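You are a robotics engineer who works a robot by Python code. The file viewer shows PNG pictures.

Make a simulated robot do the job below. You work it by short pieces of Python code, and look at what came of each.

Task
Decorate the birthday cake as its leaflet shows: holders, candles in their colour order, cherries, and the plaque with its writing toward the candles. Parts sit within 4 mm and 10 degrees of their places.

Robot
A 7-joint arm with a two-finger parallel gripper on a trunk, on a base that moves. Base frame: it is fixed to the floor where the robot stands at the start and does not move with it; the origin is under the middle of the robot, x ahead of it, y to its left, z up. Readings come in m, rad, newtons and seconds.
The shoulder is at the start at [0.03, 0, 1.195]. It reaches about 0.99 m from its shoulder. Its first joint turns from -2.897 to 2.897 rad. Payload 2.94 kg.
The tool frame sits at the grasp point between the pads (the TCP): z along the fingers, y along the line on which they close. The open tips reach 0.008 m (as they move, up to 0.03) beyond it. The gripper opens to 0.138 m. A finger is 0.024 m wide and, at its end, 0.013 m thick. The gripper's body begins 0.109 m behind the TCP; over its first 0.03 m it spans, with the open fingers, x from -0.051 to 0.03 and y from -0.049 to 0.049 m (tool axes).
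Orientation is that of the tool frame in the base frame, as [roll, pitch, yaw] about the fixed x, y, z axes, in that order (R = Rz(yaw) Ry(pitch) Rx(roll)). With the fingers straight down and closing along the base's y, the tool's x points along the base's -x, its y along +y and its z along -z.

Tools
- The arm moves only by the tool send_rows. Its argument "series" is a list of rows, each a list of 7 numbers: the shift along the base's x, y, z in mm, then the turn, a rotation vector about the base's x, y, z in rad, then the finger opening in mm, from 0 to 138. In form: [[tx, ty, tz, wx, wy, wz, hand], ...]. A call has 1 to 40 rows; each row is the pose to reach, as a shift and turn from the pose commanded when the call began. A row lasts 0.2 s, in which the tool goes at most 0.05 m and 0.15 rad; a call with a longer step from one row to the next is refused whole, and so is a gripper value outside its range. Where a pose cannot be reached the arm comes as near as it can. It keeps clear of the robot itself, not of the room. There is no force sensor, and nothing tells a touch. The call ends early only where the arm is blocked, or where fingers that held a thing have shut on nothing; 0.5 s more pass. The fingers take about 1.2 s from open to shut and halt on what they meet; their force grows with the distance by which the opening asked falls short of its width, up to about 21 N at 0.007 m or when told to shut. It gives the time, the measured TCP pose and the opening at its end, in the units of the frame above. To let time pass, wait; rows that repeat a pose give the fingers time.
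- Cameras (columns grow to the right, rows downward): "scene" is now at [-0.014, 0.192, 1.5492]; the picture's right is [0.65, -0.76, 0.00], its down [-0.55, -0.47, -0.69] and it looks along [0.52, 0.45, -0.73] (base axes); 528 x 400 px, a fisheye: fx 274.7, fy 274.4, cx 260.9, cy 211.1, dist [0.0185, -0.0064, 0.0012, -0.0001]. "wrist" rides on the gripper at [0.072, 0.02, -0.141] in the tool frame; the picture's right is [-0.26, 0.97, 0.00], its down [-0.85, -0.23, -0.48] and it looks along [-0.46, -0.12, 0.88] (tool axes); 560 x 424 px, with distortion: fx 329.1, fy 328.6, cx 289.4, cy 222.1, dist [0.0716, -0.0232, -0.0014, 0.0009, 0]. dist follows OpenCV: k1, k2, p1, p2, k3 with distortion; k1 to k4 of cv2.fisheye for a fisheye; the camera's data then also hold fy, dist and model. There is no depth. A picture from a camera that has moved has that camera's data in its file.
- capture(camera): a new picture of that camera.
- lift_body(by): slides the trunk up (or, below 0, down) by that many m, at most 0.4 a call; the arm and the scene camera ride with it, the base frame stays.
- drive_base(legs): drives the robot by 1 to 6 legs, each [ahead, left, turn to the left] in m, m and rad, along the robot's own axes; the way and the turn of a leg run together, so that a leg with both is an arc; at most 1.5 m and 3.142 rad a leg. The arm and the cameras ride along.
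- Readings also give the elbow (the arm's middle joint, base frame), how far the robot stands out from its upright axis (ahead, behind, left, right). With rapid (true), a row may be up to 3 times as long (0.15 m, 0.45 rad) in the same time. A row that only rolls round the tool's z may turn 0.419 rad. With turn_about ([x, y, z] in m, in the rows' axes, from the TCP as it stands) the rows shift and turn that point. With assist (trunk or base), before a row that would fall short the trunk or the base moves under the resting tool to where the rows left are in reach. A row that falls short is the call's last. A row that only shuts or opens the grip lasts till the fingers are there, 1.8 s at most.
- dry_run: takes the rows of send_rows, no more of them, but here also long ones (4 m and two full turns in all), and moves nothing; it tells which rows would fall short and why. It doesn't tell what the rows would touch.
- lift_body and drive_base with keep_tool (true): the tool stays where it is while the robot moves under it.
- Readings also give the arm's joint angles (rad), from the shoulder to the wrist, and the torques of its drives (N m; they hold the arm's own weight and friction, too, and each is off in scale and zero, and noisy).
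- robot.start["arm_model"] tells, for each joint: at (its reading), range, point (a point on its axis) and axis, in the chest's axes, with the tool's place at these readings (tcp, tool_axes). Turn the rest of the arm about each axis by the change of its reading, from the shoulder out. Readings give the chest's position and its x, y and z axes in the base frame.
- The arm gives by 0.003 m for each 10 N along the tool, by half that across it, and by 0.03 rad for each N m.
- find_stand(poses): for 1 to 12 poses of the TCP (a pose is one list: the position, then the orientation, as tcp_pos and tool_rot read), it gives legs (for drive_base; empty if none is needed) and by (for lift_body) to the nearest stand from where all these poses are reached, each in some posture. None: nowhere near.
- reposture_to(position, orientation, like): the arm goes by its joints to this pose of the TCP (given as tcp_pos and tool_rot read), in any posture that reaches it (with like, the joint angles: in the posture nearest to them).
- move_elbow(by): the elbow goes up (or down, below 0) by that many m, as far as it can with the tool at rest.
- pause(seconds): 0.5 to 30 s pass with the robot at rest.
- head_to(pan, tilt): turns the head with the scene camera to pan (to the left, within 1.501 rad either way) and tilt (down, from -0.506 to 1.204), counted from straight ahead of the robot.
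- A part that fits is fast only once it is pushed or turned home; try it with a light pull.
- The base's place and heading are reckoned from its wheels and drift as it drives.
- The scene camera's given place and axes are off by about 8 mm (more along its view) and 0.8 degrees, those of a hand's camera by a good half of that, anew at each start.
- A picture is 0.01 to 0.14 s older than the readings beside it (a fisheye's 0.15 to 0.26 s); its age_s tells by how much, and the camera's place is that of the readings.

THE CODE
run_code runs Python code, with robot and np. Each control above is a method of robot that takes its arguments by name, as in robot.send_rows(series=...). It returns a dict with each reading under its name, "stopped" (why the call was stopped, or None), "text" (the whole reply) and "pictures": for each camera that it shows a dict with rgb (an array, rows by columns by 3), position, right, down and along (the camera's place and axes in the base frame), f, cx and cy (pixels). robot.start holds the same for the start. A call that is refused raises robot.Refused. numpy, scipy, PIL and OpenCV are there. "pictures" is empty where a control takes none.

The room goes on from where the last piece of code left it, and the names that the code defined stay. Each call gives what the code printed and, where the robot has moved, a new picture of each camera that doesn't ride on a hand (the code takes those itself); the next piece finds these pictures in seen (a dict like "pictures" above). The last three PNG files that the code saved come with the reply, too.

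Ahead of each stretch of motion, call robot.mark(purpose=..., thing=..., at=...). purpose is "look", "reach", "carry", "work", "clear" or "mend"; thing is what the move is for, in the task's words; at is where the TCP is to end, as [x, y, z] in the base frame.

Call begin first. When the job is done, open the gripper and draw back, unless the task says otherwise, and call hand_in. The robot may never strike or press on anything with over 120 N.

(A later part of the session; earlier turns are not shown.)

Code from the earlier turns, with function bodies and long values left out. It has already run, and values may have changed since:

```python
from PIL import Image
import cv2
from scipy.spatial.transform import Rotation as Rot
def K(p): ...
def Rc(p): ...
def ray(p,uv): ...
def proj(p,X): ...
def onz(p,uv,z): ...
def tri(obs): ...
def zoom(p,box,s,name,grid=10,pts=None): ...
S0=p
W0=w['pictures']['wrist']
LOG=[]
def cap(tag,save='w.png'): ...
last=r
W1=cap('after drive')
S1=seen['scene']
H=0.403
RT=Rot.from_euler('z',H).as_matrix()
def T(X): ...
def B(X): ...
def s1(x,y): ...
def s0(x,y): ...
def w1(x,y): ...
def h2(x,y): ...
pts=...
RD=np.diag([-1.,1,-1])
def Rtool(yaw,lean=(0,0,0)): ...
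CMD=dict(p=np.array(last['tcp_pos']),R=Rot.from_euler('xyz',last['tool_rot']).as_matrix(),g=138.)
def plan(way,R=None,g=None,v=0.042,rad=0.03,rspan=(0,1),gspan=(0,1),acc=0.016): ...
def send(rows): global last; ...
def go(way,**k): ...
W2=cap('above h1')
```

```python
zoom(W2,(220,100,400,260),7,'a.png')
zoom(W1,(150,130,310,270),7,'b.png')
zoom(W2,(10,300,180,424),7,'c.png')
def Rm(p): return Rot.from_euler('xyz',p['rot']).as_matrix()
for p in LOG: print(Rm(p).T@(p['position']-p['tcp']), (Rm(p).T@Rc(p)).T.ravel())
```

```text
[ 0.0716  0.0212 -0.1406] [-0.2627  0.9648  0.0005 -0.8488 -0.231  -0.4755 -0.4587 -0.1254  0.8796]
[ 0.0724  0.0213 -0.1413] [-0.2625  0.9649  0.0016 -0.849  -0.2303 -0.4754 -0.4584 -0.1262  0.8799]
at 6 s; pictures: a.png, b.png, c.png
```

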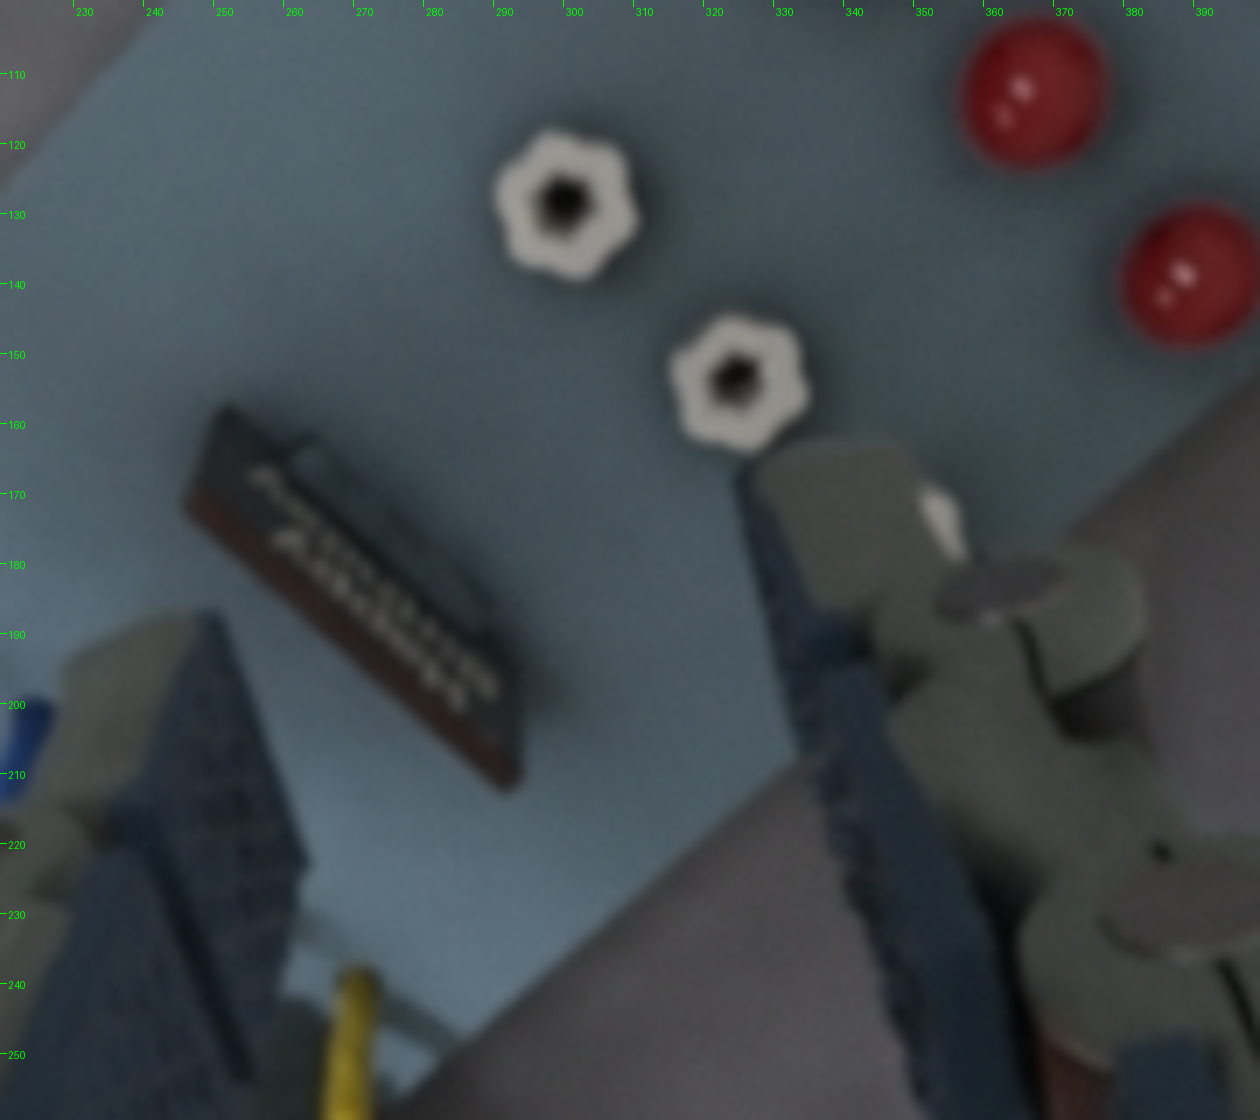

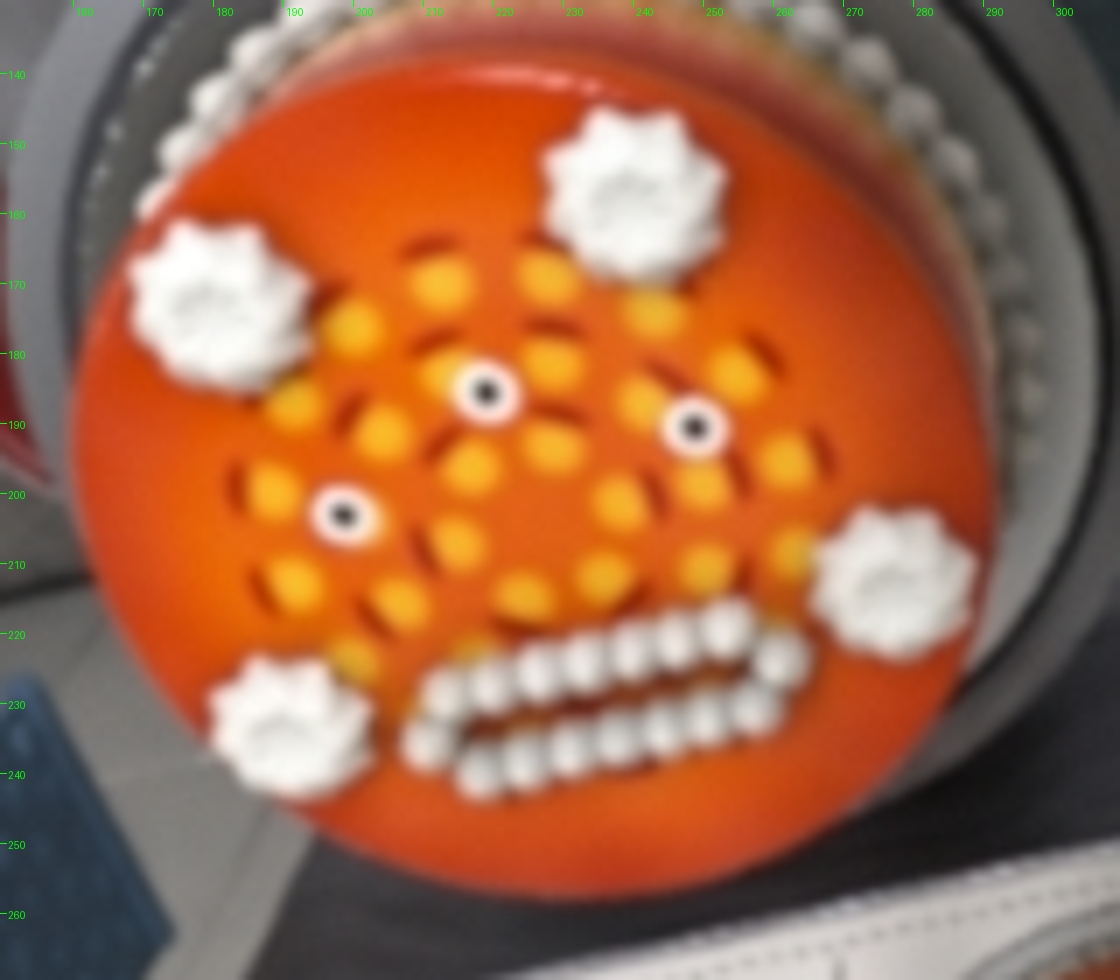

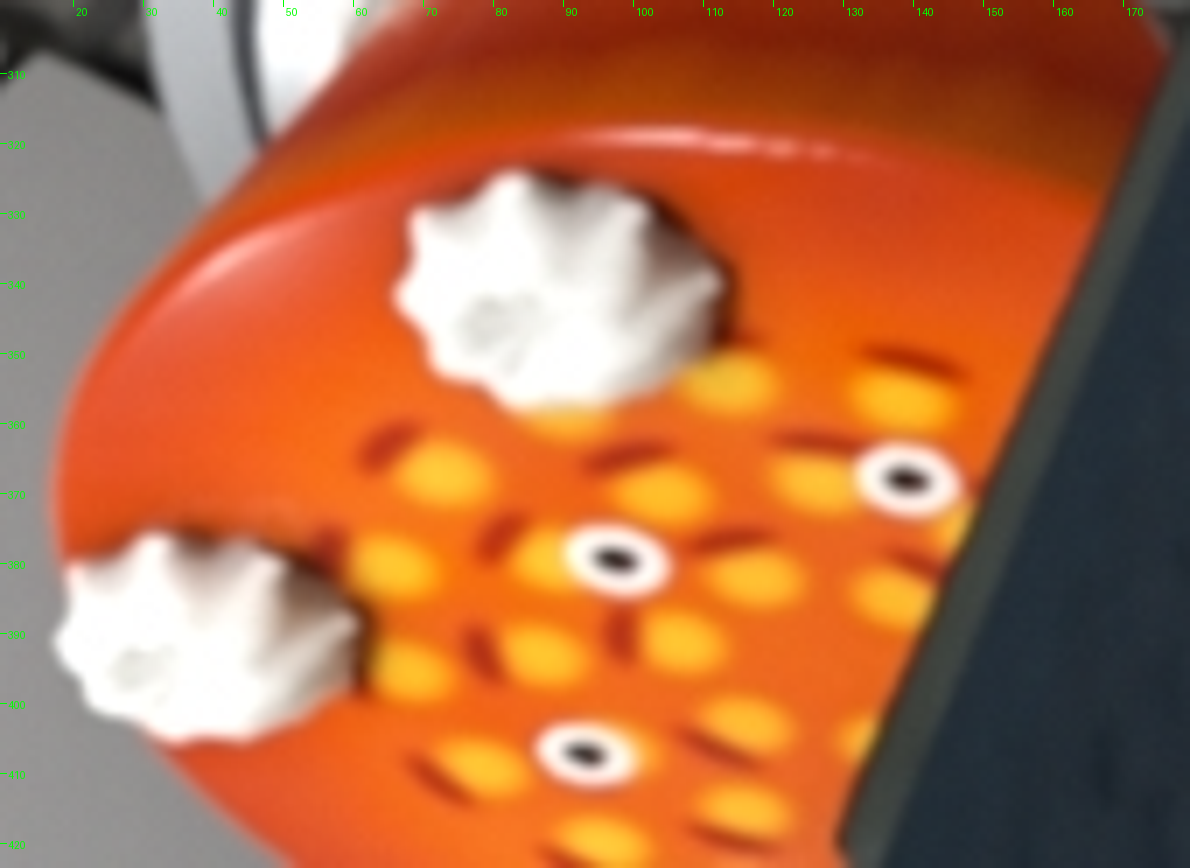

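```python
from scipy.optimize import least_squares
from scipy import ndimage as ndi
def patch(p,uv,r,s=6):
    x0,y0=int(round(uv[0]))-r,int(round(uv[1]))-r
    a=np.array(Image.fromarray(p['rgb']).crop((x0,y0,x0+2*r+1,y0+2*r+1)).resize(((2*r+1)*s,)*2,Image.BICUBIC)).astype(float)
    return a,(lambda x,y:(x0+(x+.5)/s-.5,y0+(y+.5)/s-.5)),(int((uv[0]-x0+.5)*s),int((uv[1]-y0+.5)*s))
def blob(p,uv,kind,r=14):
    a,f,(cx,cy)=patch(p,uv,r)
    if kind=='dark': v=-a[...,0]; th=(v[cy,cx]+np.percentile(v,30))/2
    elif kind=='red': v=(a[...,0]-a[...,1]); th=(np.percentile(v,90)+np.percentile(v,10))/2
    elif kind=='white': v=a.min(2); th=(np.percentile(v,97)+np.percentile(v,20))/2
    m=ndi.binary_fill_holes(v>th) if kind!='dark' else v>th
    l,_=ndi.label(m); m=l==l[cy,cx]; y,x=np.nonzero(m)
    return np.array(f(x.mean(),y.mean())),np.sqrt(m.sum()/np.pi)/6
OBS={}
def add(name,p,uv,kind=None,r=14,sig=None):
    rr=None
    if kind: uv,rr=blob(p,uv,kind,r)
    OBS.setdefault(name,{})[[i for i,q in enumerate(LOG) if q is p][0]]=(np.array(uv,float),sig or (0.3 if kind else 0.7))
    if kind: print(name,np.round(uv,1),round(rr,1))
for n,uv in dict(holeL=(248.8,190.5),holeM=(219,185.5),holeR=(198.7,203)).items(): add(n,W1,uv,'dark',5)
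for n,uv in dict(holeL=(139,368),holeM=(97.5,379.4),holeR=(93,407.2)).items(): add(n,W2,uv,'dark',6)
for n,uv in dict(c1=w1(981,216),c2=w1(993,385),c3=w1(1003,542),c4=w1(1013,688)).items(): add(n,W1,uv,'red',11)
for n,uv in dict(c1=h2(633,107),c2=h2(686,170),c3=h2(735,227),c4=h2(780,279)).items(): add(n,W2,uv,'red',16)
for n,uv in dict(h1=w1(751,459),h2=w1(770,611),h3=w1(788,754)).items(): add(n,W1,uv,'white',11)
for n,uv in dict(h1=h2(601,258),h2=h2(651,309)).items(): add(n,W2,uv,'white',15)
add('trayNL',W1,w1(1104,64));add('trayFL',W1,w1(1135,729));add('trayNR',W1,w1(42,385))
add('trayNL',W2,h2(651,9));add('trayFL',W2,h2(849,261));add('trayNR',W2,h2(332,381))
add('plqN',W1,w1(501,495));add('plqF',W1,w1(546,770));add('plqN',W2,(246.2,171));add('plqF',W2,(293,211.7))
fs=[(W1,(135,215,195,275)),(W1,(415,145,475,205)),(W2,(225,175,285,235)),(W2,(305,155,365,215))]
ims=[]
for p,b in fs:
    q=dict(p);q['rgb']=(255*(p['rgb']/255.)**.6).astype(np.uint8); zoom(q,b,9,'t.jpg');ims.append(np.array(Image.open('t.jpg')))
Image.fromarray(np.vstack([np.hstack(ims[:2]),np.hstack(ims[2:])])).save('a.png')
for k,o in OBS.items():
    if len(o)>1: X,e=tri([(LOG[i],u[0]) for i,u in o.items()]);print(k,T(X),e)
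```

```text
holeL [248.8 190.6] 1.5
holeM [219.  185.6] 1.5
holeR [198.6 203.2] 1.5
holeL [139.1 368.1] 2.1
holeM [ 97.5 379.5] 2.0
holeR [ 93.2 407.3] 1.9
c1 [419.8  75.3] 6.8
c2 [421.5  99.4] 6.5
c3 [423.1 121.9] 6.3
c4 [424.5 142.9] 6.1
c1 [316.2  52.9] 12.0
c2 [342.8  84.3] 11.1
c3 [367.2 112.8] 10.6
c4 [390.2 139.1] 10.3
h1 [387.  110.2] 6.2
h2 [389.6 132. ] 5.9
h3 [392.1 152.4] 5.7
h1 [300.2 128.8] 9.9
h2 [325.  154.3] 9.4
holeL [0.663  0.0677 0.9672] [0.0, 0.0]
holeM [0.6449 0.0296 0.9673] [0.1, 0.1]
holeR [ 0.6628 -0.0087  0.9673] [0.1, 0.1]
c1 [0.6003 0.3545 0.8329] [0.0, 0.0]
c2 [0.6366 0.3546 0.8334] [0.0, 0.0]
c3 [0.6726 0.3546 0.834 ] [0.0, 0.0]
c4 [0.7092 0.3549 0.8332] [0.1, 0.1]
h1 [0.6368 0.2991 0.8375] [0.2, 0.2]
h2 [0.6731 0.2992 0.8374] [0.1, 0.1]
trayNL [0.5793 0.3849 0.8224] [0.3, 0.3]
trayFL [0.7289 0.3841 0.8275] [0.6, 0.6]
trayNR [0.5798 0.1435 0.824 ] [1.0, 1.0]
plqN [0.623  0.2385 0.8648] [0.3, 0.3]
plqF [0.6878 0.2384 0.8624] [0.4, 0.4]
at 6 s; pictures: a.png
```

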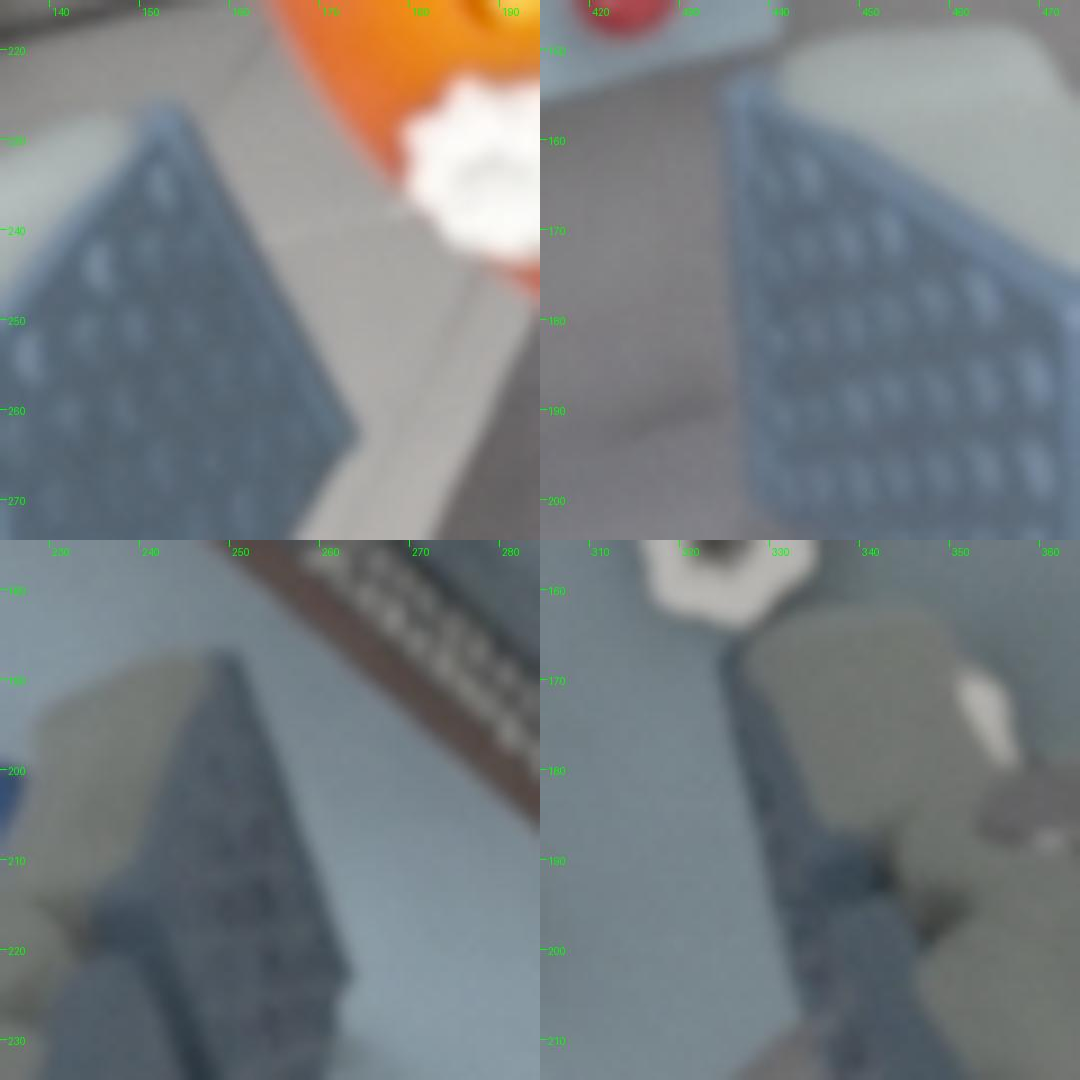

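```python
t0=np.array([0.072,0.0205,-0.141]); R0=Rot.from_matrix(Rm(W1).T@Rc(W1)+Rm(W2).T@Rc(W2)).as_matrix()
u_,_,v_=np.linalg.svd(Rm(W1).T@Rc(W1)+Rm(W2).T@Rc(W2)); R0=u_@v_
def mk(p,pos,R): return dict(p,position=pos,right=R[:,0],down=R[:,1],along=R[:,2])
FING=[(0,.1379,+1,-1,(154.7,225.7)),(0,.1379,-1,-1,(174.7,263.2)),(0,.1379,+1,+1,(434.3,154.3)),(0,.1379,-1,+1,(437.7,199.7)),
      (1,.0407,+1,-1,(251,186.3)),(1,.0407,-1,-1,(263.8,223)),(1,.0407,+1,+1,(324.2,167.3))]
toolcam0=mk(W1,t0,R0)
for k,g,sx,sy,uv in FING:
    o,d=ray(toolcam0,uv); print(g,sx,sy,(o+d*(sx*.011-o[0])/d[0])*1000)
HE=np.zeros(6); LM={}; DP={}
def toolcam(he=None):
    he=HE if he is None else he
    return mk(W1,t0+he[:3],Rot.from_rotvec(he[3:]).as_matrix()@R0)
def toolpose(p):
    R=Rc(p)@R0.T; u_,_,v_=np.linalg.svd(R); R=u_@v_
    return p['position']-R@t0,R
def cam(p,he=None,dp=None):
    he=HE if he is None else he
    if dp is None: dp=DP.get(p['tag'],np.zeros(6))
    P,R=toolpose(p); P=P+dp[:3]; R=Rot.from_rotvec(dp[3:]).as_matrix()@R
    return mk(p,P+R@(t0+he[:3]),R@Rot.from_rotvec(he[3:]).as_matrix()@R0)
def BA(show=None,sp=0.0005,sr=0.0012):
    global HE,FP
    names=[k for k,o in OBS.items() if len(o)>1]; n=len(LOG)
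    X0=[tri([(LOG[i],u[0]) for i,u in OBS[k].items()])[0] for k in names]
    x0=np.r_[HE,[.011,.008,.028,0],np.zeros(6*n),np.ravel(X0)]
    per=[[(j,OBS[k][i]) for j,k in enumerate(names) if i in OBS[k]] for i in range(n)]
    def res(x):
        he=x[:6];f=x[6:10];dp=x[10:10+6*n].reshape(n,6);X=x[10+6*n:].reshape(-1,3)
        r=[he[:3]/.003,he[3:]/.006,(dp[:,:3]/sp).ravel(),(dp[:,3:]/sr).ravel(),[(f[0]-.0115)/.001,(f[1]-.008)/.0007,f[3]/.0005]]
        tc=toolcam(he)
        r.append(((proj(tc,[[sx*f[0],sy*(g/2+f[3]),f[1+k]] for k,g,sx,sy,uv in FING])-[q[4] for q in FING])/.7).ravel())
        for i in range(n):
            if per[i]: r.append(((proj(cam(LOG[i],he,dp[i]),X[[j for j,_ in per[i]]])-[o[0] for _,o in per[i]])/np.array([[o[1]] for _,o in per[i]])).ravel())
        return np.concatenate(r)
    s=least_squares(res,x0,x_scale=.001,loss='soft_l1',f_scale=2); x=s.x
    sd=np.sqrt(np.diag(np.linalg.inv(s.jac.T@s.jac)))
    HE=x[:6];FP=x[6:10]
    for i in range(n): DP[LOG[i]['tag']]=x[10+6*i:16+6*i]
    print('HE',HE*1000,'sd',(sd[:6]*1000).round(1),'finger',FP*1000,'rms',np.sqrt(np.mean(s.fun**2)).round(2),'max',np.abs(s.fun).max().round(1),'last dp',(x[4+6*n:10+6*n]*1000).round(1))
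    for j,k in enumerate(names):
        LM[k]=x[10+6*n+3*j:13+6*n+3*j]
        if show is None or k in show: print(k,T(LM[k]),(sd[10+6*n+3*j:13+6*n+3*j]*1000).round(1))
BA()
```

```text
0.1379 1 -1 [ 11.     -67.1369   6.4925]
0.1379 -1 -1 [-11.     -65.1122   2.888 ]
0.1379 1 1 [11.     72.1253  7.8464]
0.1379 -1 1 [-11.      71.4303   5.0312]
0.0407 1 -1 [ 11.     -18.2282  28.2497]
0.0407 -1 -1 [-11.     -17.463   24.5219]
0.0407 1 1 [11.     23.0078 28.4581]
HE [-0.6153 -2.379   1.7538 -1.2273  5.1938  3.8997] sd [0.7 0.6 1.  3.1 3.3 2.6] finger [11.7542  7.9084 29.2286  0.1528] rms 0.32 max 1.4 last dp [ 0.2  0.1  0.1 -0.2 -0.   0.3]
holeL [0.6609 0.0651 0.9638] [1.  1.1 1.6]
holeM [0.6426 0.027  0.9638] [1.  1.2 1.6]
holeR [ 0.6605 -0.0114  0.9636] [1.1 1.3 1.7]
c1 [0.5988 0.3533 0.8283] [1.  0.9 4. ]
c2 [0.6353 0.3533 0.8285] [1.1 0.9 4.1]
c3 [0.6717 0.3532 0.8288] [1.2 1.  4.1]
c4 [0.7086 0.3533 0.828 ] [1.4 1.1 4.1]
h1 [0.6351 0.2974 0.8331] [1.1 0.9 3.3]
h2 [0.6717 0.2974 0.8329] [1.2 0.9 3.3]
trayNL [0.5778 0.3839 0.818 ] [1.2 1.3 6.1]
trayFL [0.7284 0.3827 0.8217] [2.2 2.1 6.4]
trayNR [0.5777 0.1414 0.8201] [1.4 1.7 3.4]
plqN [0.6213 0.2365 0.8612] [1.3 1.2 3.5]
plqF [0.6861 0.2361 0.8582] [1.7 1.1 3.7]
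at 6 s; pictures: none, as the robot has not moved
```

```python
def ortho(p,c,z,half=0.016,res=0.0001):
    g=np.arange(-half,half+1e-9,res); N,Tt=np.meshgrid(-g,-g,indexing='ij')
    X=np.stack([c[0]+N,c[1]+Tt,np.full_like(N,z)],-1).reshape(-1,3)@RT.T
    uv=proj(cam(p),X).reshape(len(g),len(g),2).astype(np.float32)
    return cv2.remap(p['rgb'],uv[...,0],uv[...,1],cv2.INTER_CUBIC),N,Tt
def hexang(p,X):
    im,N,Tt=ortho(p,T(X),X[2],res=.0002); v=im.min(2).astype(float); m=ndi.binary_fill_holes(v>(np.percentile(v,95)+np.percentile(v,20))/2)
    l,_=ndi.label(m); m=l==l[len(m)//2,len(m)//2]
    zc=(N[m]-N[m].mean())+1j*(Tt[m]-Tt[m].mean())
    return np.degrees(np.angle((zc**6).sum()))/6, np.sqrt(m.sum()/np.pi)*.2
print([hexang(p,LM[k]) for p in (W1,W2) for k in('h1','h2')])
go([(0.6351,0.2974,0.895)])
W3=cap('near h1')
```

```text
[(np.float64(29.121315699688182), np.float64(9.768792344906327)), (np.float64(29.158261674554335), np.float64(9.7309210736679)), (np.float64(29.38067869304041), np.float64(9.692245024273804)), (np.float64(29.44855775194617), np.float64(9.72568587701532))]
t 7.6 rows 6 cmd [0.6351 0.2974 0.895 ] meas-cmd mm [-2.1  0.5 -0.4] rot err [-0.005 -0.001  0.002] gap 0.0407 
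  q [-0.522, 0.796, -0.244, 1.721, 0.279, 0.658, 0.648] tau [-0.26, -19.63, -1.88, -5.15, 0.09, -0.11, 0.19] chest z 1.1935
at 8 s; pictures: scene, w.png
```

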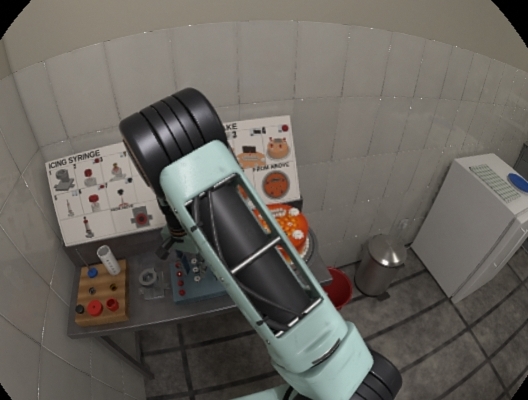

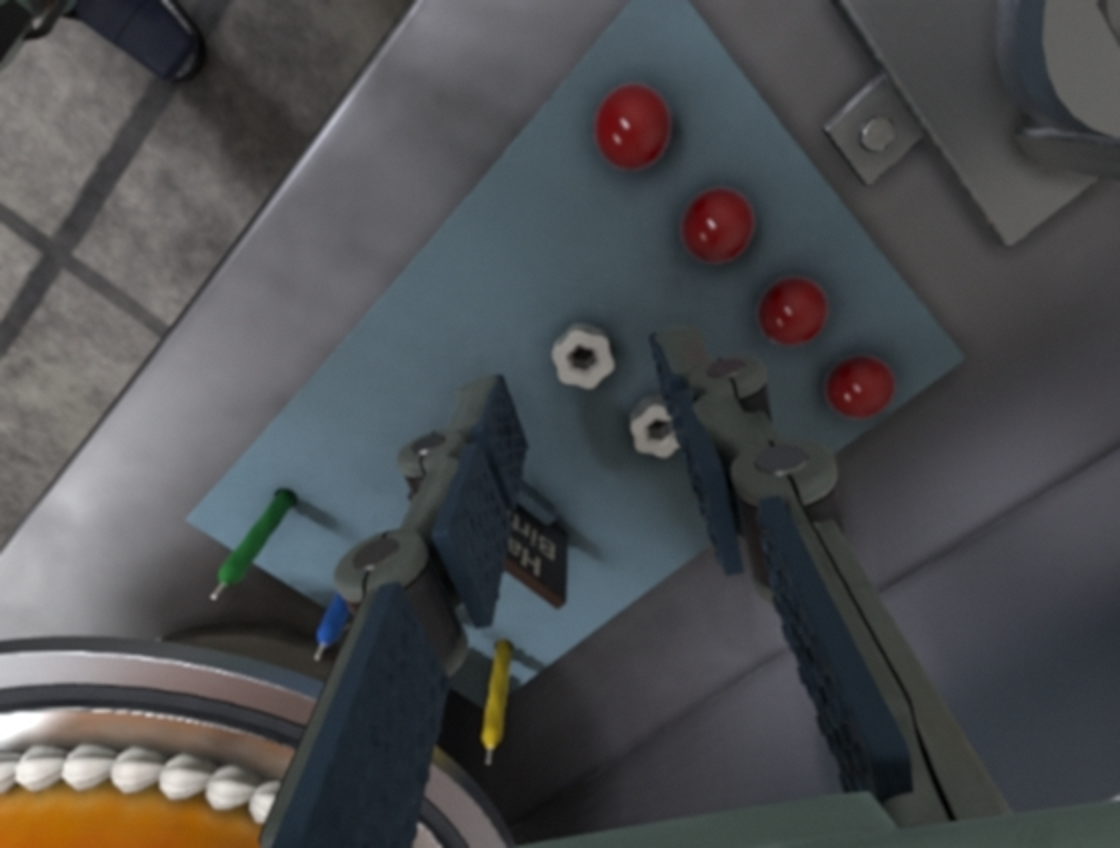

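```python
for n,uv in dict(c1=h2(633,127),c2=h2(718,225),c3=h2(793,311),c4=h2(860,387)).items(): add(n,W3,uv,'red',28,sig=.5)
add('trayFL',W3,h2(964,357));add('trayNR',W3,h2(187,521))
add('plqF',W3,h2(562,605))
add('h1',W3,h2(583,359),sig=.7)
def bright(p,g=.6):
    q=dict(p);q['rgb']=(255*(p['rgb']/255.)**g).astype(np.uint8);return q
BA()
zoom(bright(W3),(255,145,355,245),10,'a.png',pts=proj(cam(W3),[LM['h1'],LM['h2']]))
zoom(bright(W3),(90,230,300,400),6,'b.png')
print(T(toolpose(W3)[0]),T(W3['tcp']),T(toolpose(W2)[0]),T(W2['tcp']))
```

```text
c1 [315.6  62.8] 19.5
c2 [358.6 112.3] 17.7
c3 [396.4 155.5] 16.6
c4 [430.  193.5] 15.8
HE [-0.1271 -2.8538  2.0029 -3.4507  1.7897  2.8385] sd [0.6 0.5 1.  2.3 2.3 2.4] finger [11.7601  7.8978 29.0177  0.1113] rms 0.38 max 1.9 last dp [-0.2 -0.  -0.3  0.   0.1 -0. ]
holeL [0.6613 0.0663 0.9654] [0.9 0.8 1.3]
holeM [0.6431 0.0284 0.9652] [0.9 0.8 1.4]
holeR [ 0.6609 -0.0099  0.9651] [1.  0.9 1.5]
c1 [0.5993 0.3528 0.8334] [0.7 0.6 2.8]
c2 [0.6355 0.3529 0.8336] [0.8 0.6 2.7]
c3 [0.6713 0.3528 0.8346] [1.  0.6 2.5]
c4 [0.7076 0.3529 0.8342] [1.1 0.7 2.3]
h1 [0.6355 0.2976 0.8373] [0.8 0.6 2.1]
h2 [0.6717 0.2977 0.8371] [1.  0.6 2.4]
trayNL [0.5787 0.3829 0.8237] [0.8 1.1 5.1]
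trayFL [0.7284 0.3824 0.8243] [1.7 1.3 3.3]
trayNR [0.5792 0.1428 0.8239] [1.  1.3 1.9]
plqN [0.6219 0.2372 0.8642] [1.1 0.9 3.1]
plqF [0.6857 0.2369 0.8628] [1.3 0.8 2. ]
[0.6358 0.2984 0.8946] [0.633  0.2979 0.8946] [0.6288 0.2913 1.0272] [0.6289 0.2904 1.0269]
at 8 s; pictures: a.png, b.png
```

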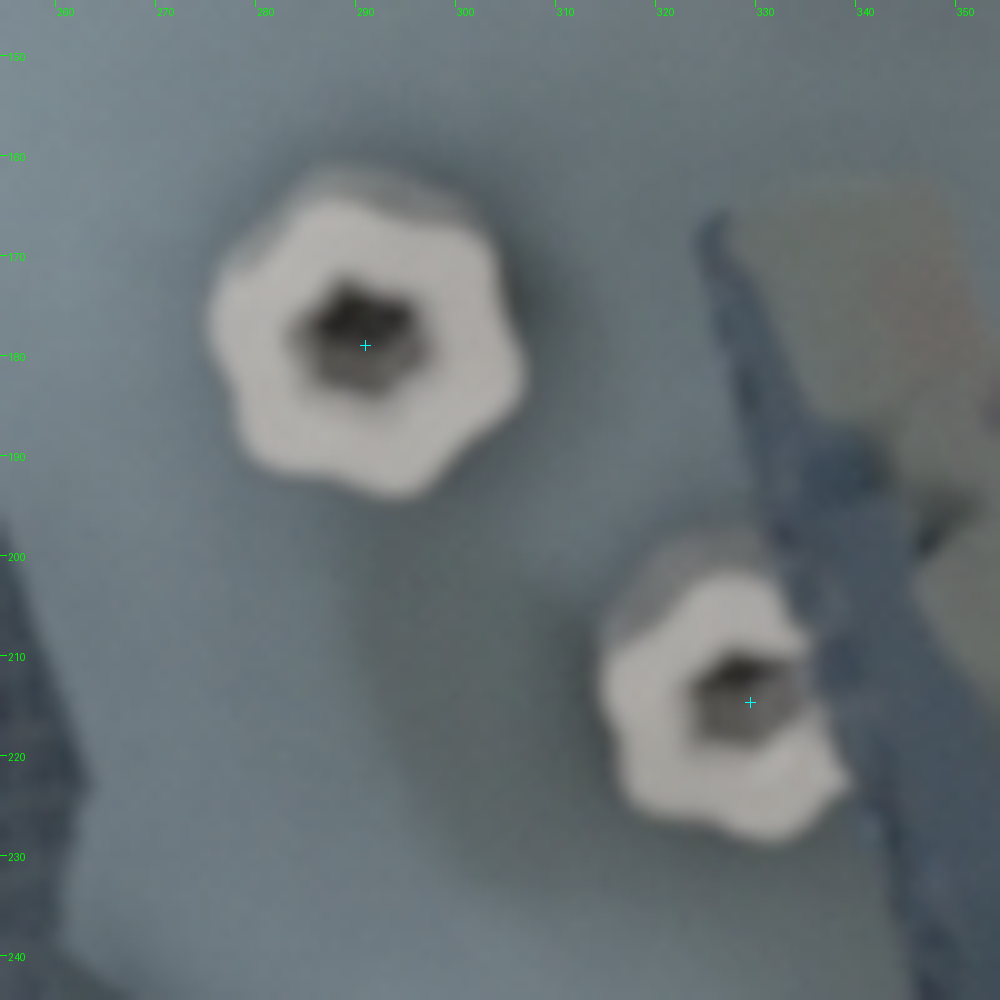

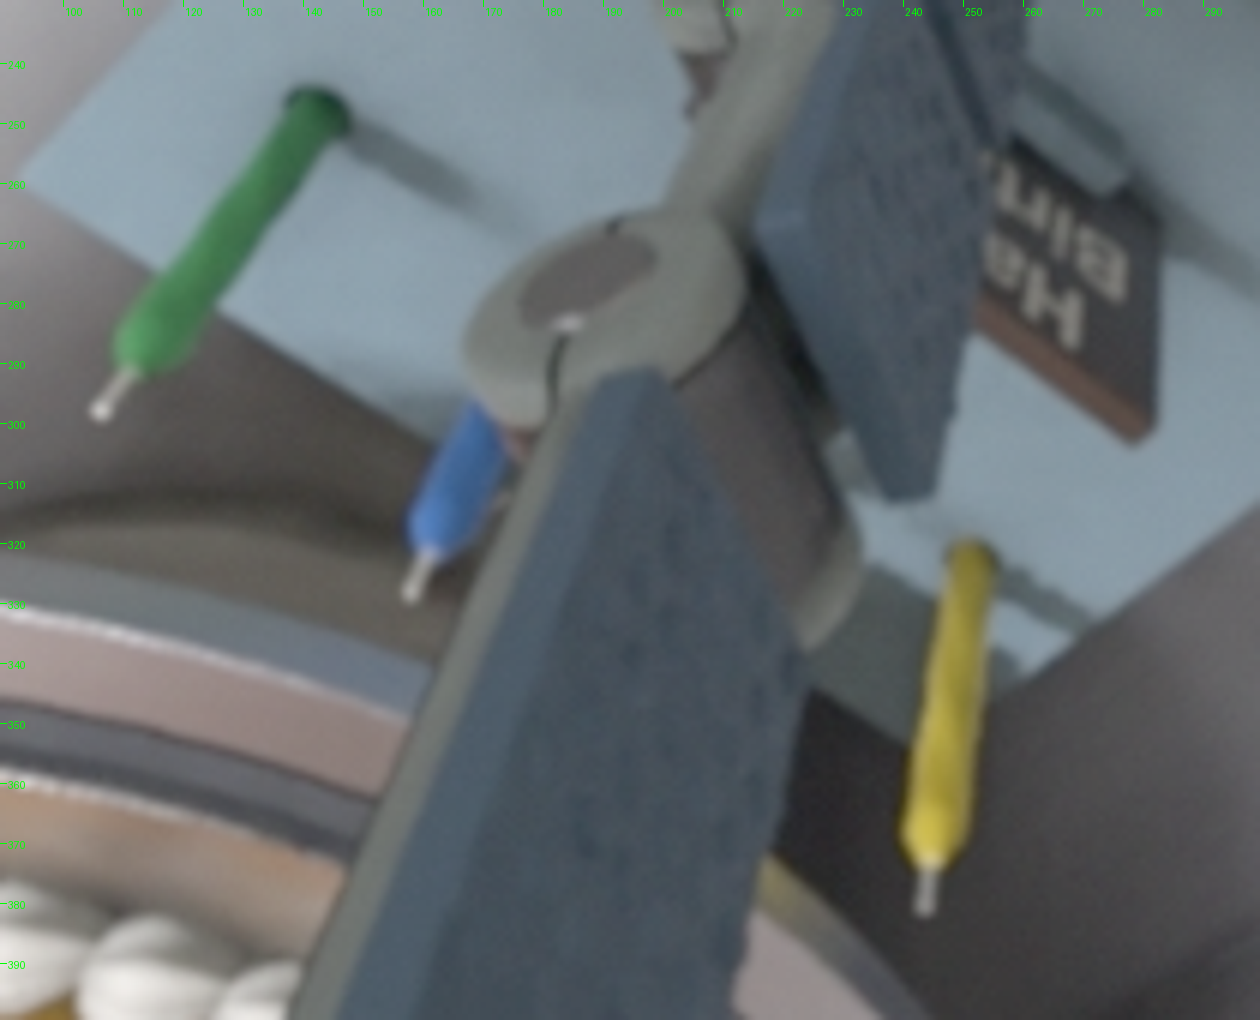

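```python
c=robot.capture(camera='wrist'); print(c.keys(), c['pictures']['wrist']['position'],W3['position'])
OBS['h1'][2]=(np.array([291.2,179.2]),.4)
add('h2',W3,(329.3,215),sig=.7)
robot.mark(purpose='reach',thing='first holder',at=list(B((0.6355,0.2974,0.858))))
def grip(rows,g): return rows+[rows[-1][:6]+[g]]
send(grip(plan([(0.6355,0.2972,0.858)],g=32),11))
W4=cap('grip h1')
zoom(bright(W4),(235,150,355,270),8,'a.png',pts=proj(cam(W4),[LM['h1']]))
print(T(toolpose(W4)[0]))
```

```text
dict_keys(['stopped', 'text', 'taken', 'pictures']) [0.3985 0.5527 1.0355] [0.3985 0.5527 1.0355]
t 9.6 rows 4 cmd [0.6355 0.2972 0.858 ] meas-cmd mm [ 0.5  0.3 -2.3] rot err [-0.006  0.     0.002] gap 0.0169 
  q [-0.504, 0.878, -0.22, 1.702, 0.297, 0.595, 0.637] tau [0.08, -19.8, -1.75, -5.02, 0.13, -0.15, 0.14] chest z 1.1935
[0.6345 0.2988 0.8572]
at 10 s; pictures: scene, w.png, a.png
```

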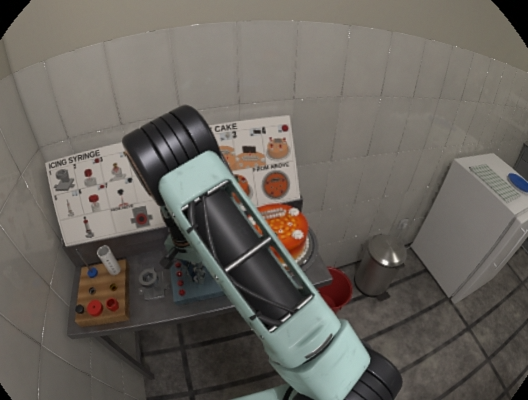

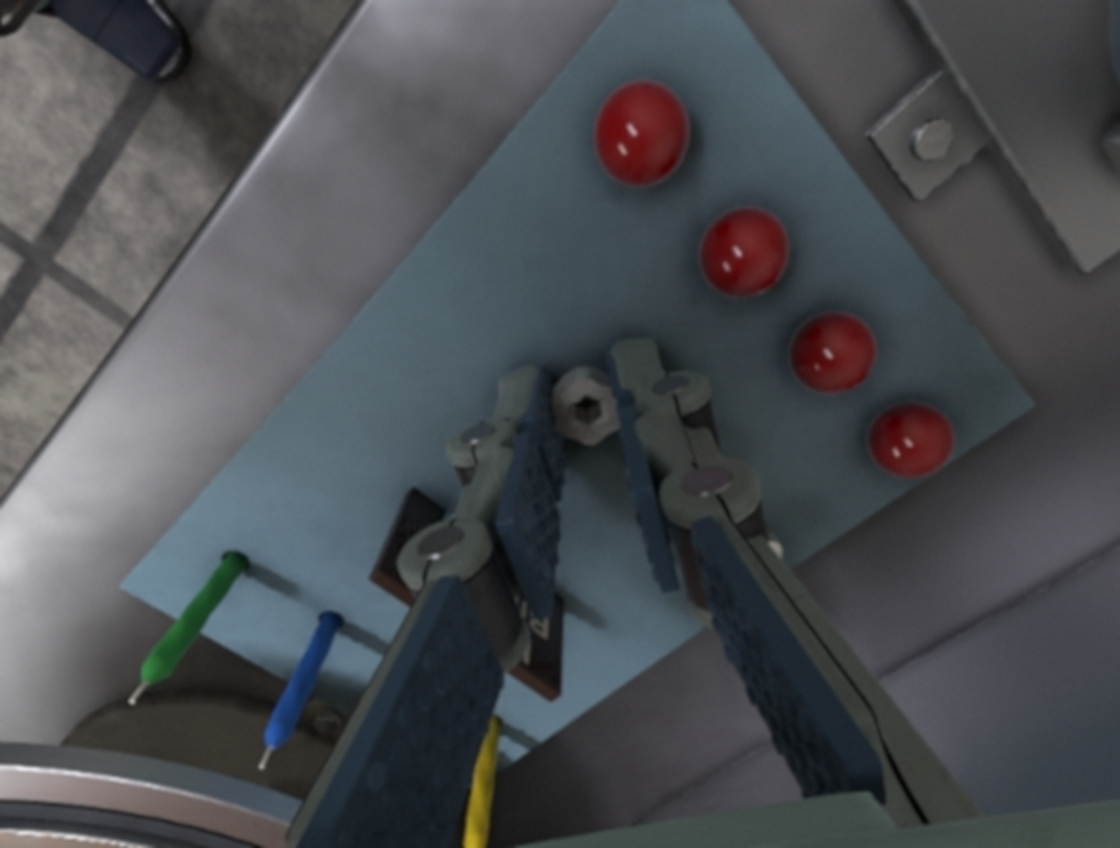

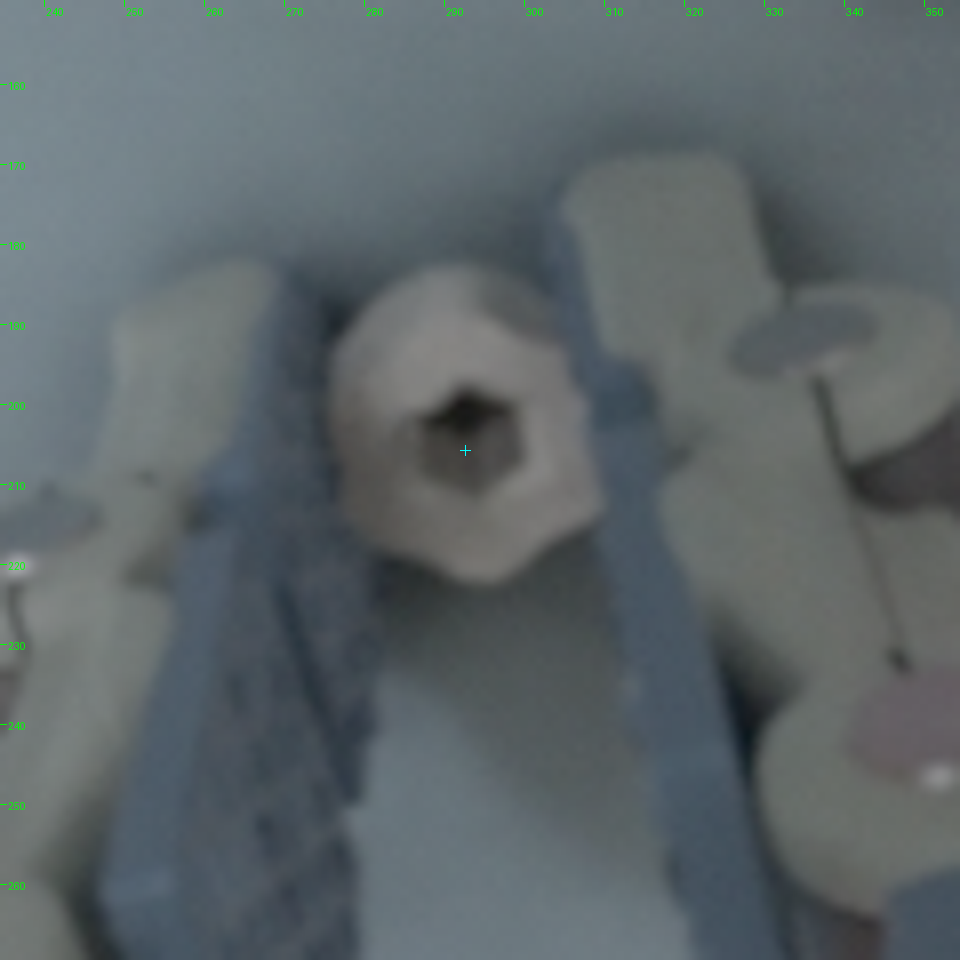

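```python
robot.mark(purpose='carry',thing='first holder',at=list(B((0.661,-0.010,0.999))))
go([(0.6355,0.2972,0.96),(0.645,0.20,1.085),(0.661,-0.010,1.085),(0.661,-0.010,1.05)],rad=[.05,.06,.03])
W5=cap('h1 above R')
print(T(toolpose(W5)[0]))
```

```text
t 12.8 rows 14 cmd [ 0.661 -0.01   1.05 ] meas-cmd mm [-0.2 -0.1 -2.2] rot err [0.003 0.004 0.002] gap 0.0166 
  q [-0.021, 0.585, -0.394, 1.597, 0.253, 1.014, 0.072] tau [-0.24, -17.51, -2.24, -6.97, 0.12, 0.0, 0.18] chest z 1.1941
[ 0.6611 -0.0099  1.0489]
at 13 s; pictures: scene, w.png
```

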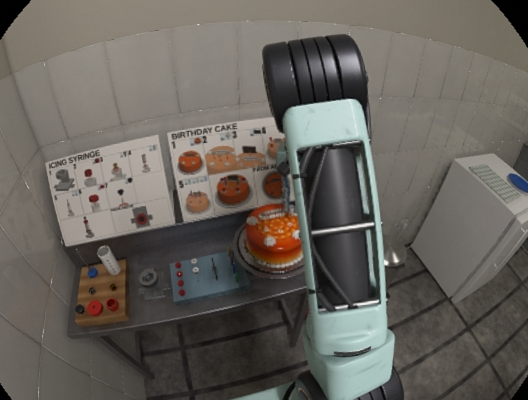

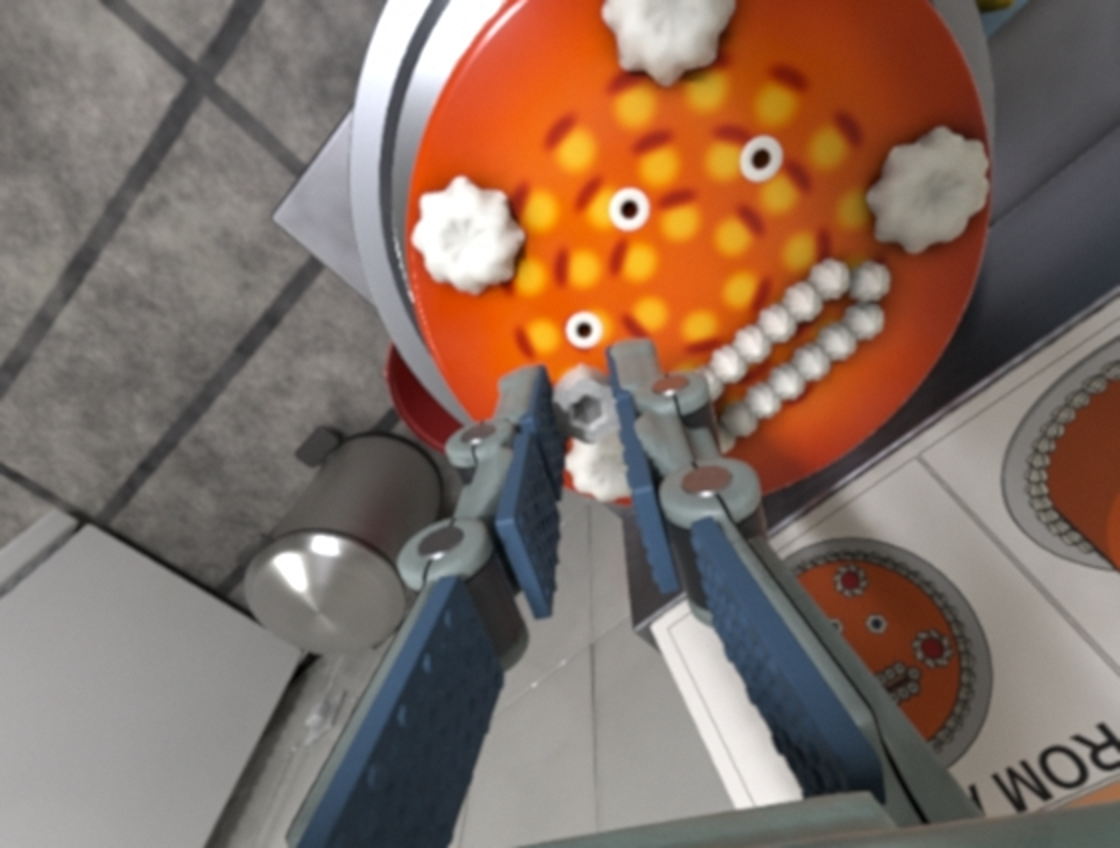

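```python
for n,uv in dict(c1=h2(642,133),c2=h2(744,251),c3=h2(834,353),c4=h2(911,440)).items(): add(n,W4,uv,'red',32,sig=.7)
add('trayFL',W4,h2(1035,404));add('trayNR',W4,h2(121,586));add('plqF',W4,h2(557,700));add('plqN',W4,h2(369,579))
add('gtip',W3,(106.4,297.7),sig=.4);add('gtip',W4,h2(132,703),sig=.6);add('gtip',W2,h2(372,406))
add('btip',W3,(158,328.8),sig=.4);add('btip',W4,h2(262,766),sig=.6)
add('ytip',W3,(243.6,381),sig=.4);add('ytip',W2,h2(538,536))
add('gbase',W3,(142.3,248.7));add('gbase',W4,h2(235,562));add('gbase',W2,h2(398,364));add('gbase',W1,w1(207,440))
add('corner',W1,h2(261,226));add('corner',W5,h2(271,217))
for n,uv in dict(holeL=h2(761,159),holeM=h2(629,209),holeR=h2(584,330)).items(): add(n,W5,uv,'dark',9)
BA()
zoom(W5,(255,140,335,240),10,'a.png',pts=proj(cam(W5),[LM['holeR']]))
zoom(W5,(380,255,500,395),7,'b.png')
for p in LOG: print(p['tag'],(DP[p['tag']]*1000).round(1))
```

```text
c1 [320.   66.1] 24.0
c2 [372.1 125.6] 21.3
c3 [417.1 176.4] 19.8
c4 [455.7 220.3] 19.1
holeL [380.   78.9] 4.6
holeM [314.1 104.2] 4.3
holeR [291.5 164.5] 3.6
HE [-0.5435 -2.8906  1.9129 -3.4503  4.2625  2.4659] sd [0.5 0.4 1.  2.  2.2 1.8] finger [11.7453  7.9044 29.0642  0.0853] rms 0.45 max 2.3 last dp [-0.1  0.1 -0.1  0.2  0.  -0. ]
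holeL [0.6608 0.0667 0.9655] [0.6 0.4 1.2]
holeM [0.6427 0.0287 0.9653] [0.6 0.5 1.3]
holeR [ 0.6605 -0.0096  0.965 ] [0.7 0.5 1.4]
c1 [0.5984 0.3528 0.8342] [0.7 0.5 2.4]
c2 [0.6346 0.3529 0.8342] [0.8 0.5 2.3]
c3 [0.6704 0.3529 0.8353] [0.9 0.5 2. ]
c4 [0.7065 0.3529 0.8348] [1.  0.6 1.8]
h1 [0.6346 0.2977 0.8382] [0.8 0.4 1.8]
h2 [0.6707 0.2977 0.838 ] [0.9 0.5 1.9]
trayNL [0.5778 0.3829 0.8246] [0.8 1.  4.9]
trayFL [0.7273 0.3825 0.8248] [1.4 1.  2.4]
trayNR [0.5783 0.1431 0.8244] [0.8 1.1 1.6]
plqN [0.6205 0.2375 0.8668] [0.8 0.7 1.6]
plqF [0.6844 0.2376 0.8646] [1.1 0.6 1.6]
gtip [0.5988 0.1782 0.8796] [0.9 1.3 1.6]
btip [0.6357 0.1748 0.8768] [1.8 2.  2.3]
ytip [0.7073 0.1768 0.8786] [2.  1.2 2.1]
gbase [0.5985 0.1776 0.8255] [0.8 1.  1.7]
corner [ 0.5312 -0.1235  0.8   ] [1.2 2.6 5.7]
after drive [-0.2  0.2 -0.   0.5  0.2 -0.3]
above h1 [ 0.2 -0.3  0.6 -0.6 -0.1  0.5]
near h1 [-0.9 -0.3  0.2 -0.3  0.3  0. ]
grip h1 [ 1.1  0.3 -0.7  0.2  0.   0.1]
h1 above R [-0.1  0.1 -0.1  0.2  0.  -0. ]
at 13 s; pictures: a.png, b.png
```

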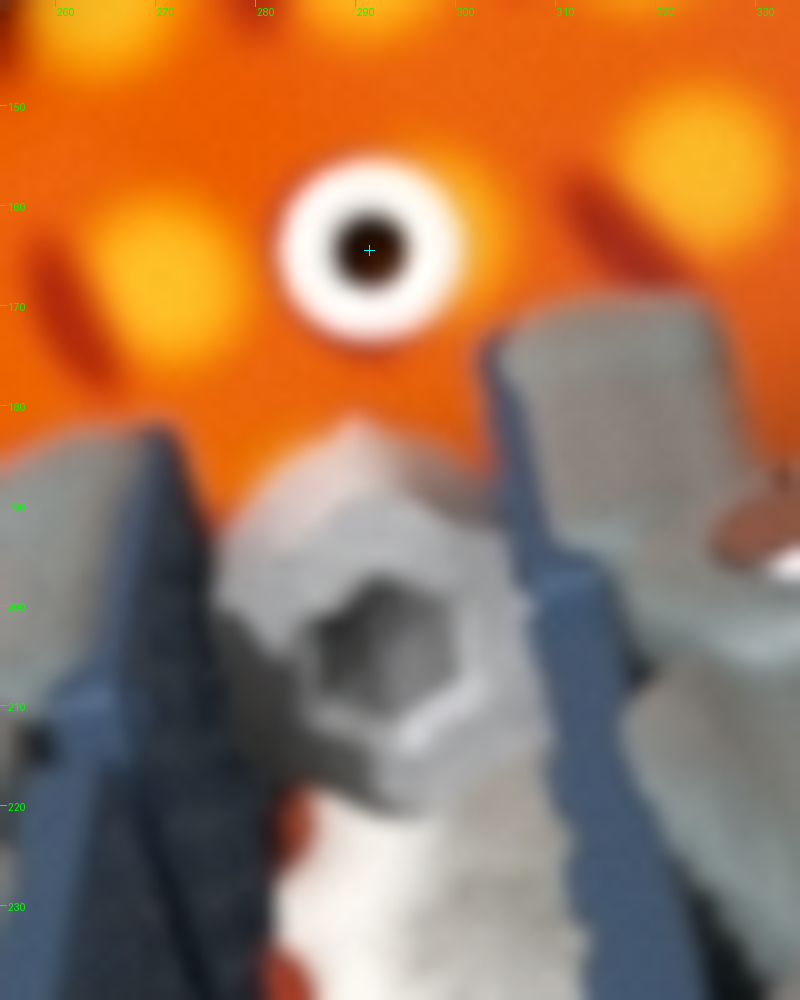

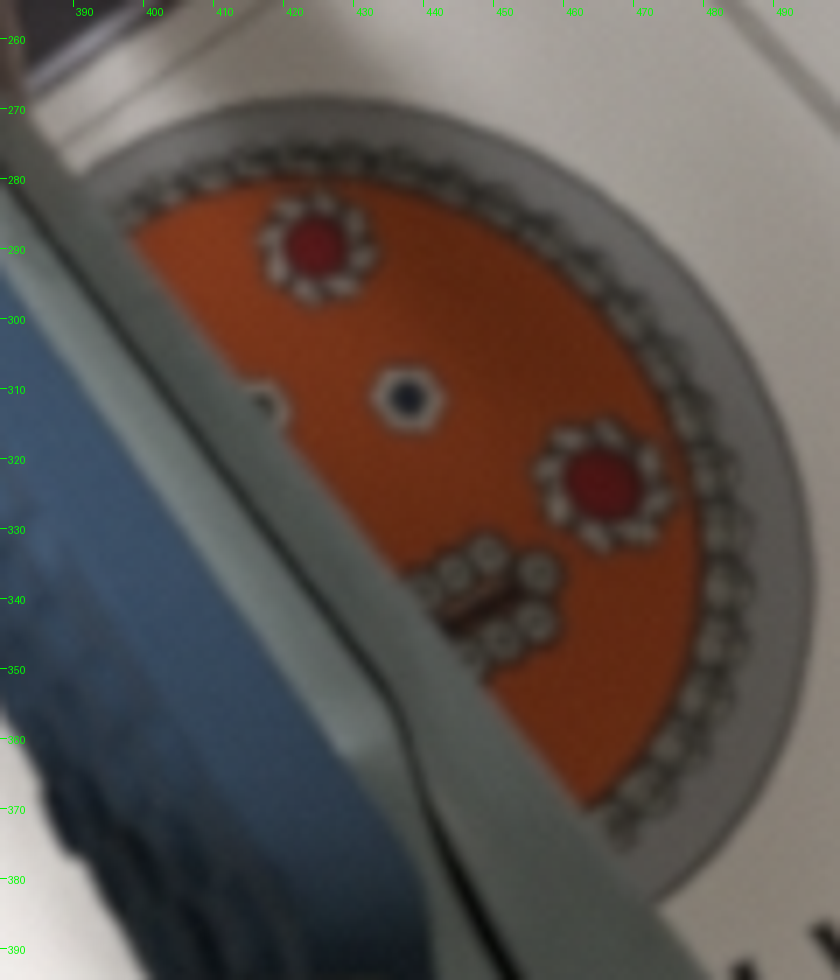

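```python
C5=cam(W5)
real=np.array([T(LM['holeL'])[:2],T(LM['holeM'])[:2],T(onz(cam(W1),(240,158.3),.975))[:2],T(onz(C5,h2(931,188),.975))[:2],T(onz(C5,h2(870,281),.97))[:2]]); print(real)
lf=np.array([(437.8,311.3),(416.5,312.5),(424.5,289.5),(465.5,323.5),(456.5,336)])
A=np.linalg.lstsq(np.c_[real,np.ones(5)],lf,rcond=None)[0]; print(np.c_[real,np.ones(5)]@A-lf)
g=np.arange(-.08,.08,.0002);N,Tt=np.meshgrid(.66-g,.06-g,indexing='ij')
uv=(np.stack([N,Tt,N*0+1],-1)@A).astype(np.float32)
Image.fromarray(cv2.remap(bright(W5)['rgb'],uv[...,0],uv[...,1],cv2.INTER_CUBIC)).save('a.png')
Image.fromarray(ortho(W5,(0.67,0.029),.969,.11,.0002)[0]).save('b.png')
o,d=ray(toolcam(),(293.0,204.7)); 
for z in(.017,.019,.021): print((o+d*(z-o[2])/d[2])*1000)
print(proj(toolcam(),[[0,0,z] for z in (.019,.032,.04,.05,.06)]))
```

```text
[[0.6608 0.0667]
 [0.6427 0.0287]
 [0.6107 0.0725]
 [0.701  0.0954]
 [0.7142 0.0684]]
[[ 0.8445  0.9541]
 [-0.6461  0.0342]
 [ 0.1286 -0.5408]
 [-0.9201  0.1944]
 [ 0.5931 -0.642 ]]
[ 0.4945  0.2425 17.    ]
[-0.4148  0.0199 19.    ]
[-1.324  -0.2026 21.    ]
[[292.7597 204.0238]
 [292.5277 194.2808]
 [292.3989 188.8564]
 [292.2509 182.6046]
 [292.1155 176.8712]]
at 13 s; pictures: a.png, b.png
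```

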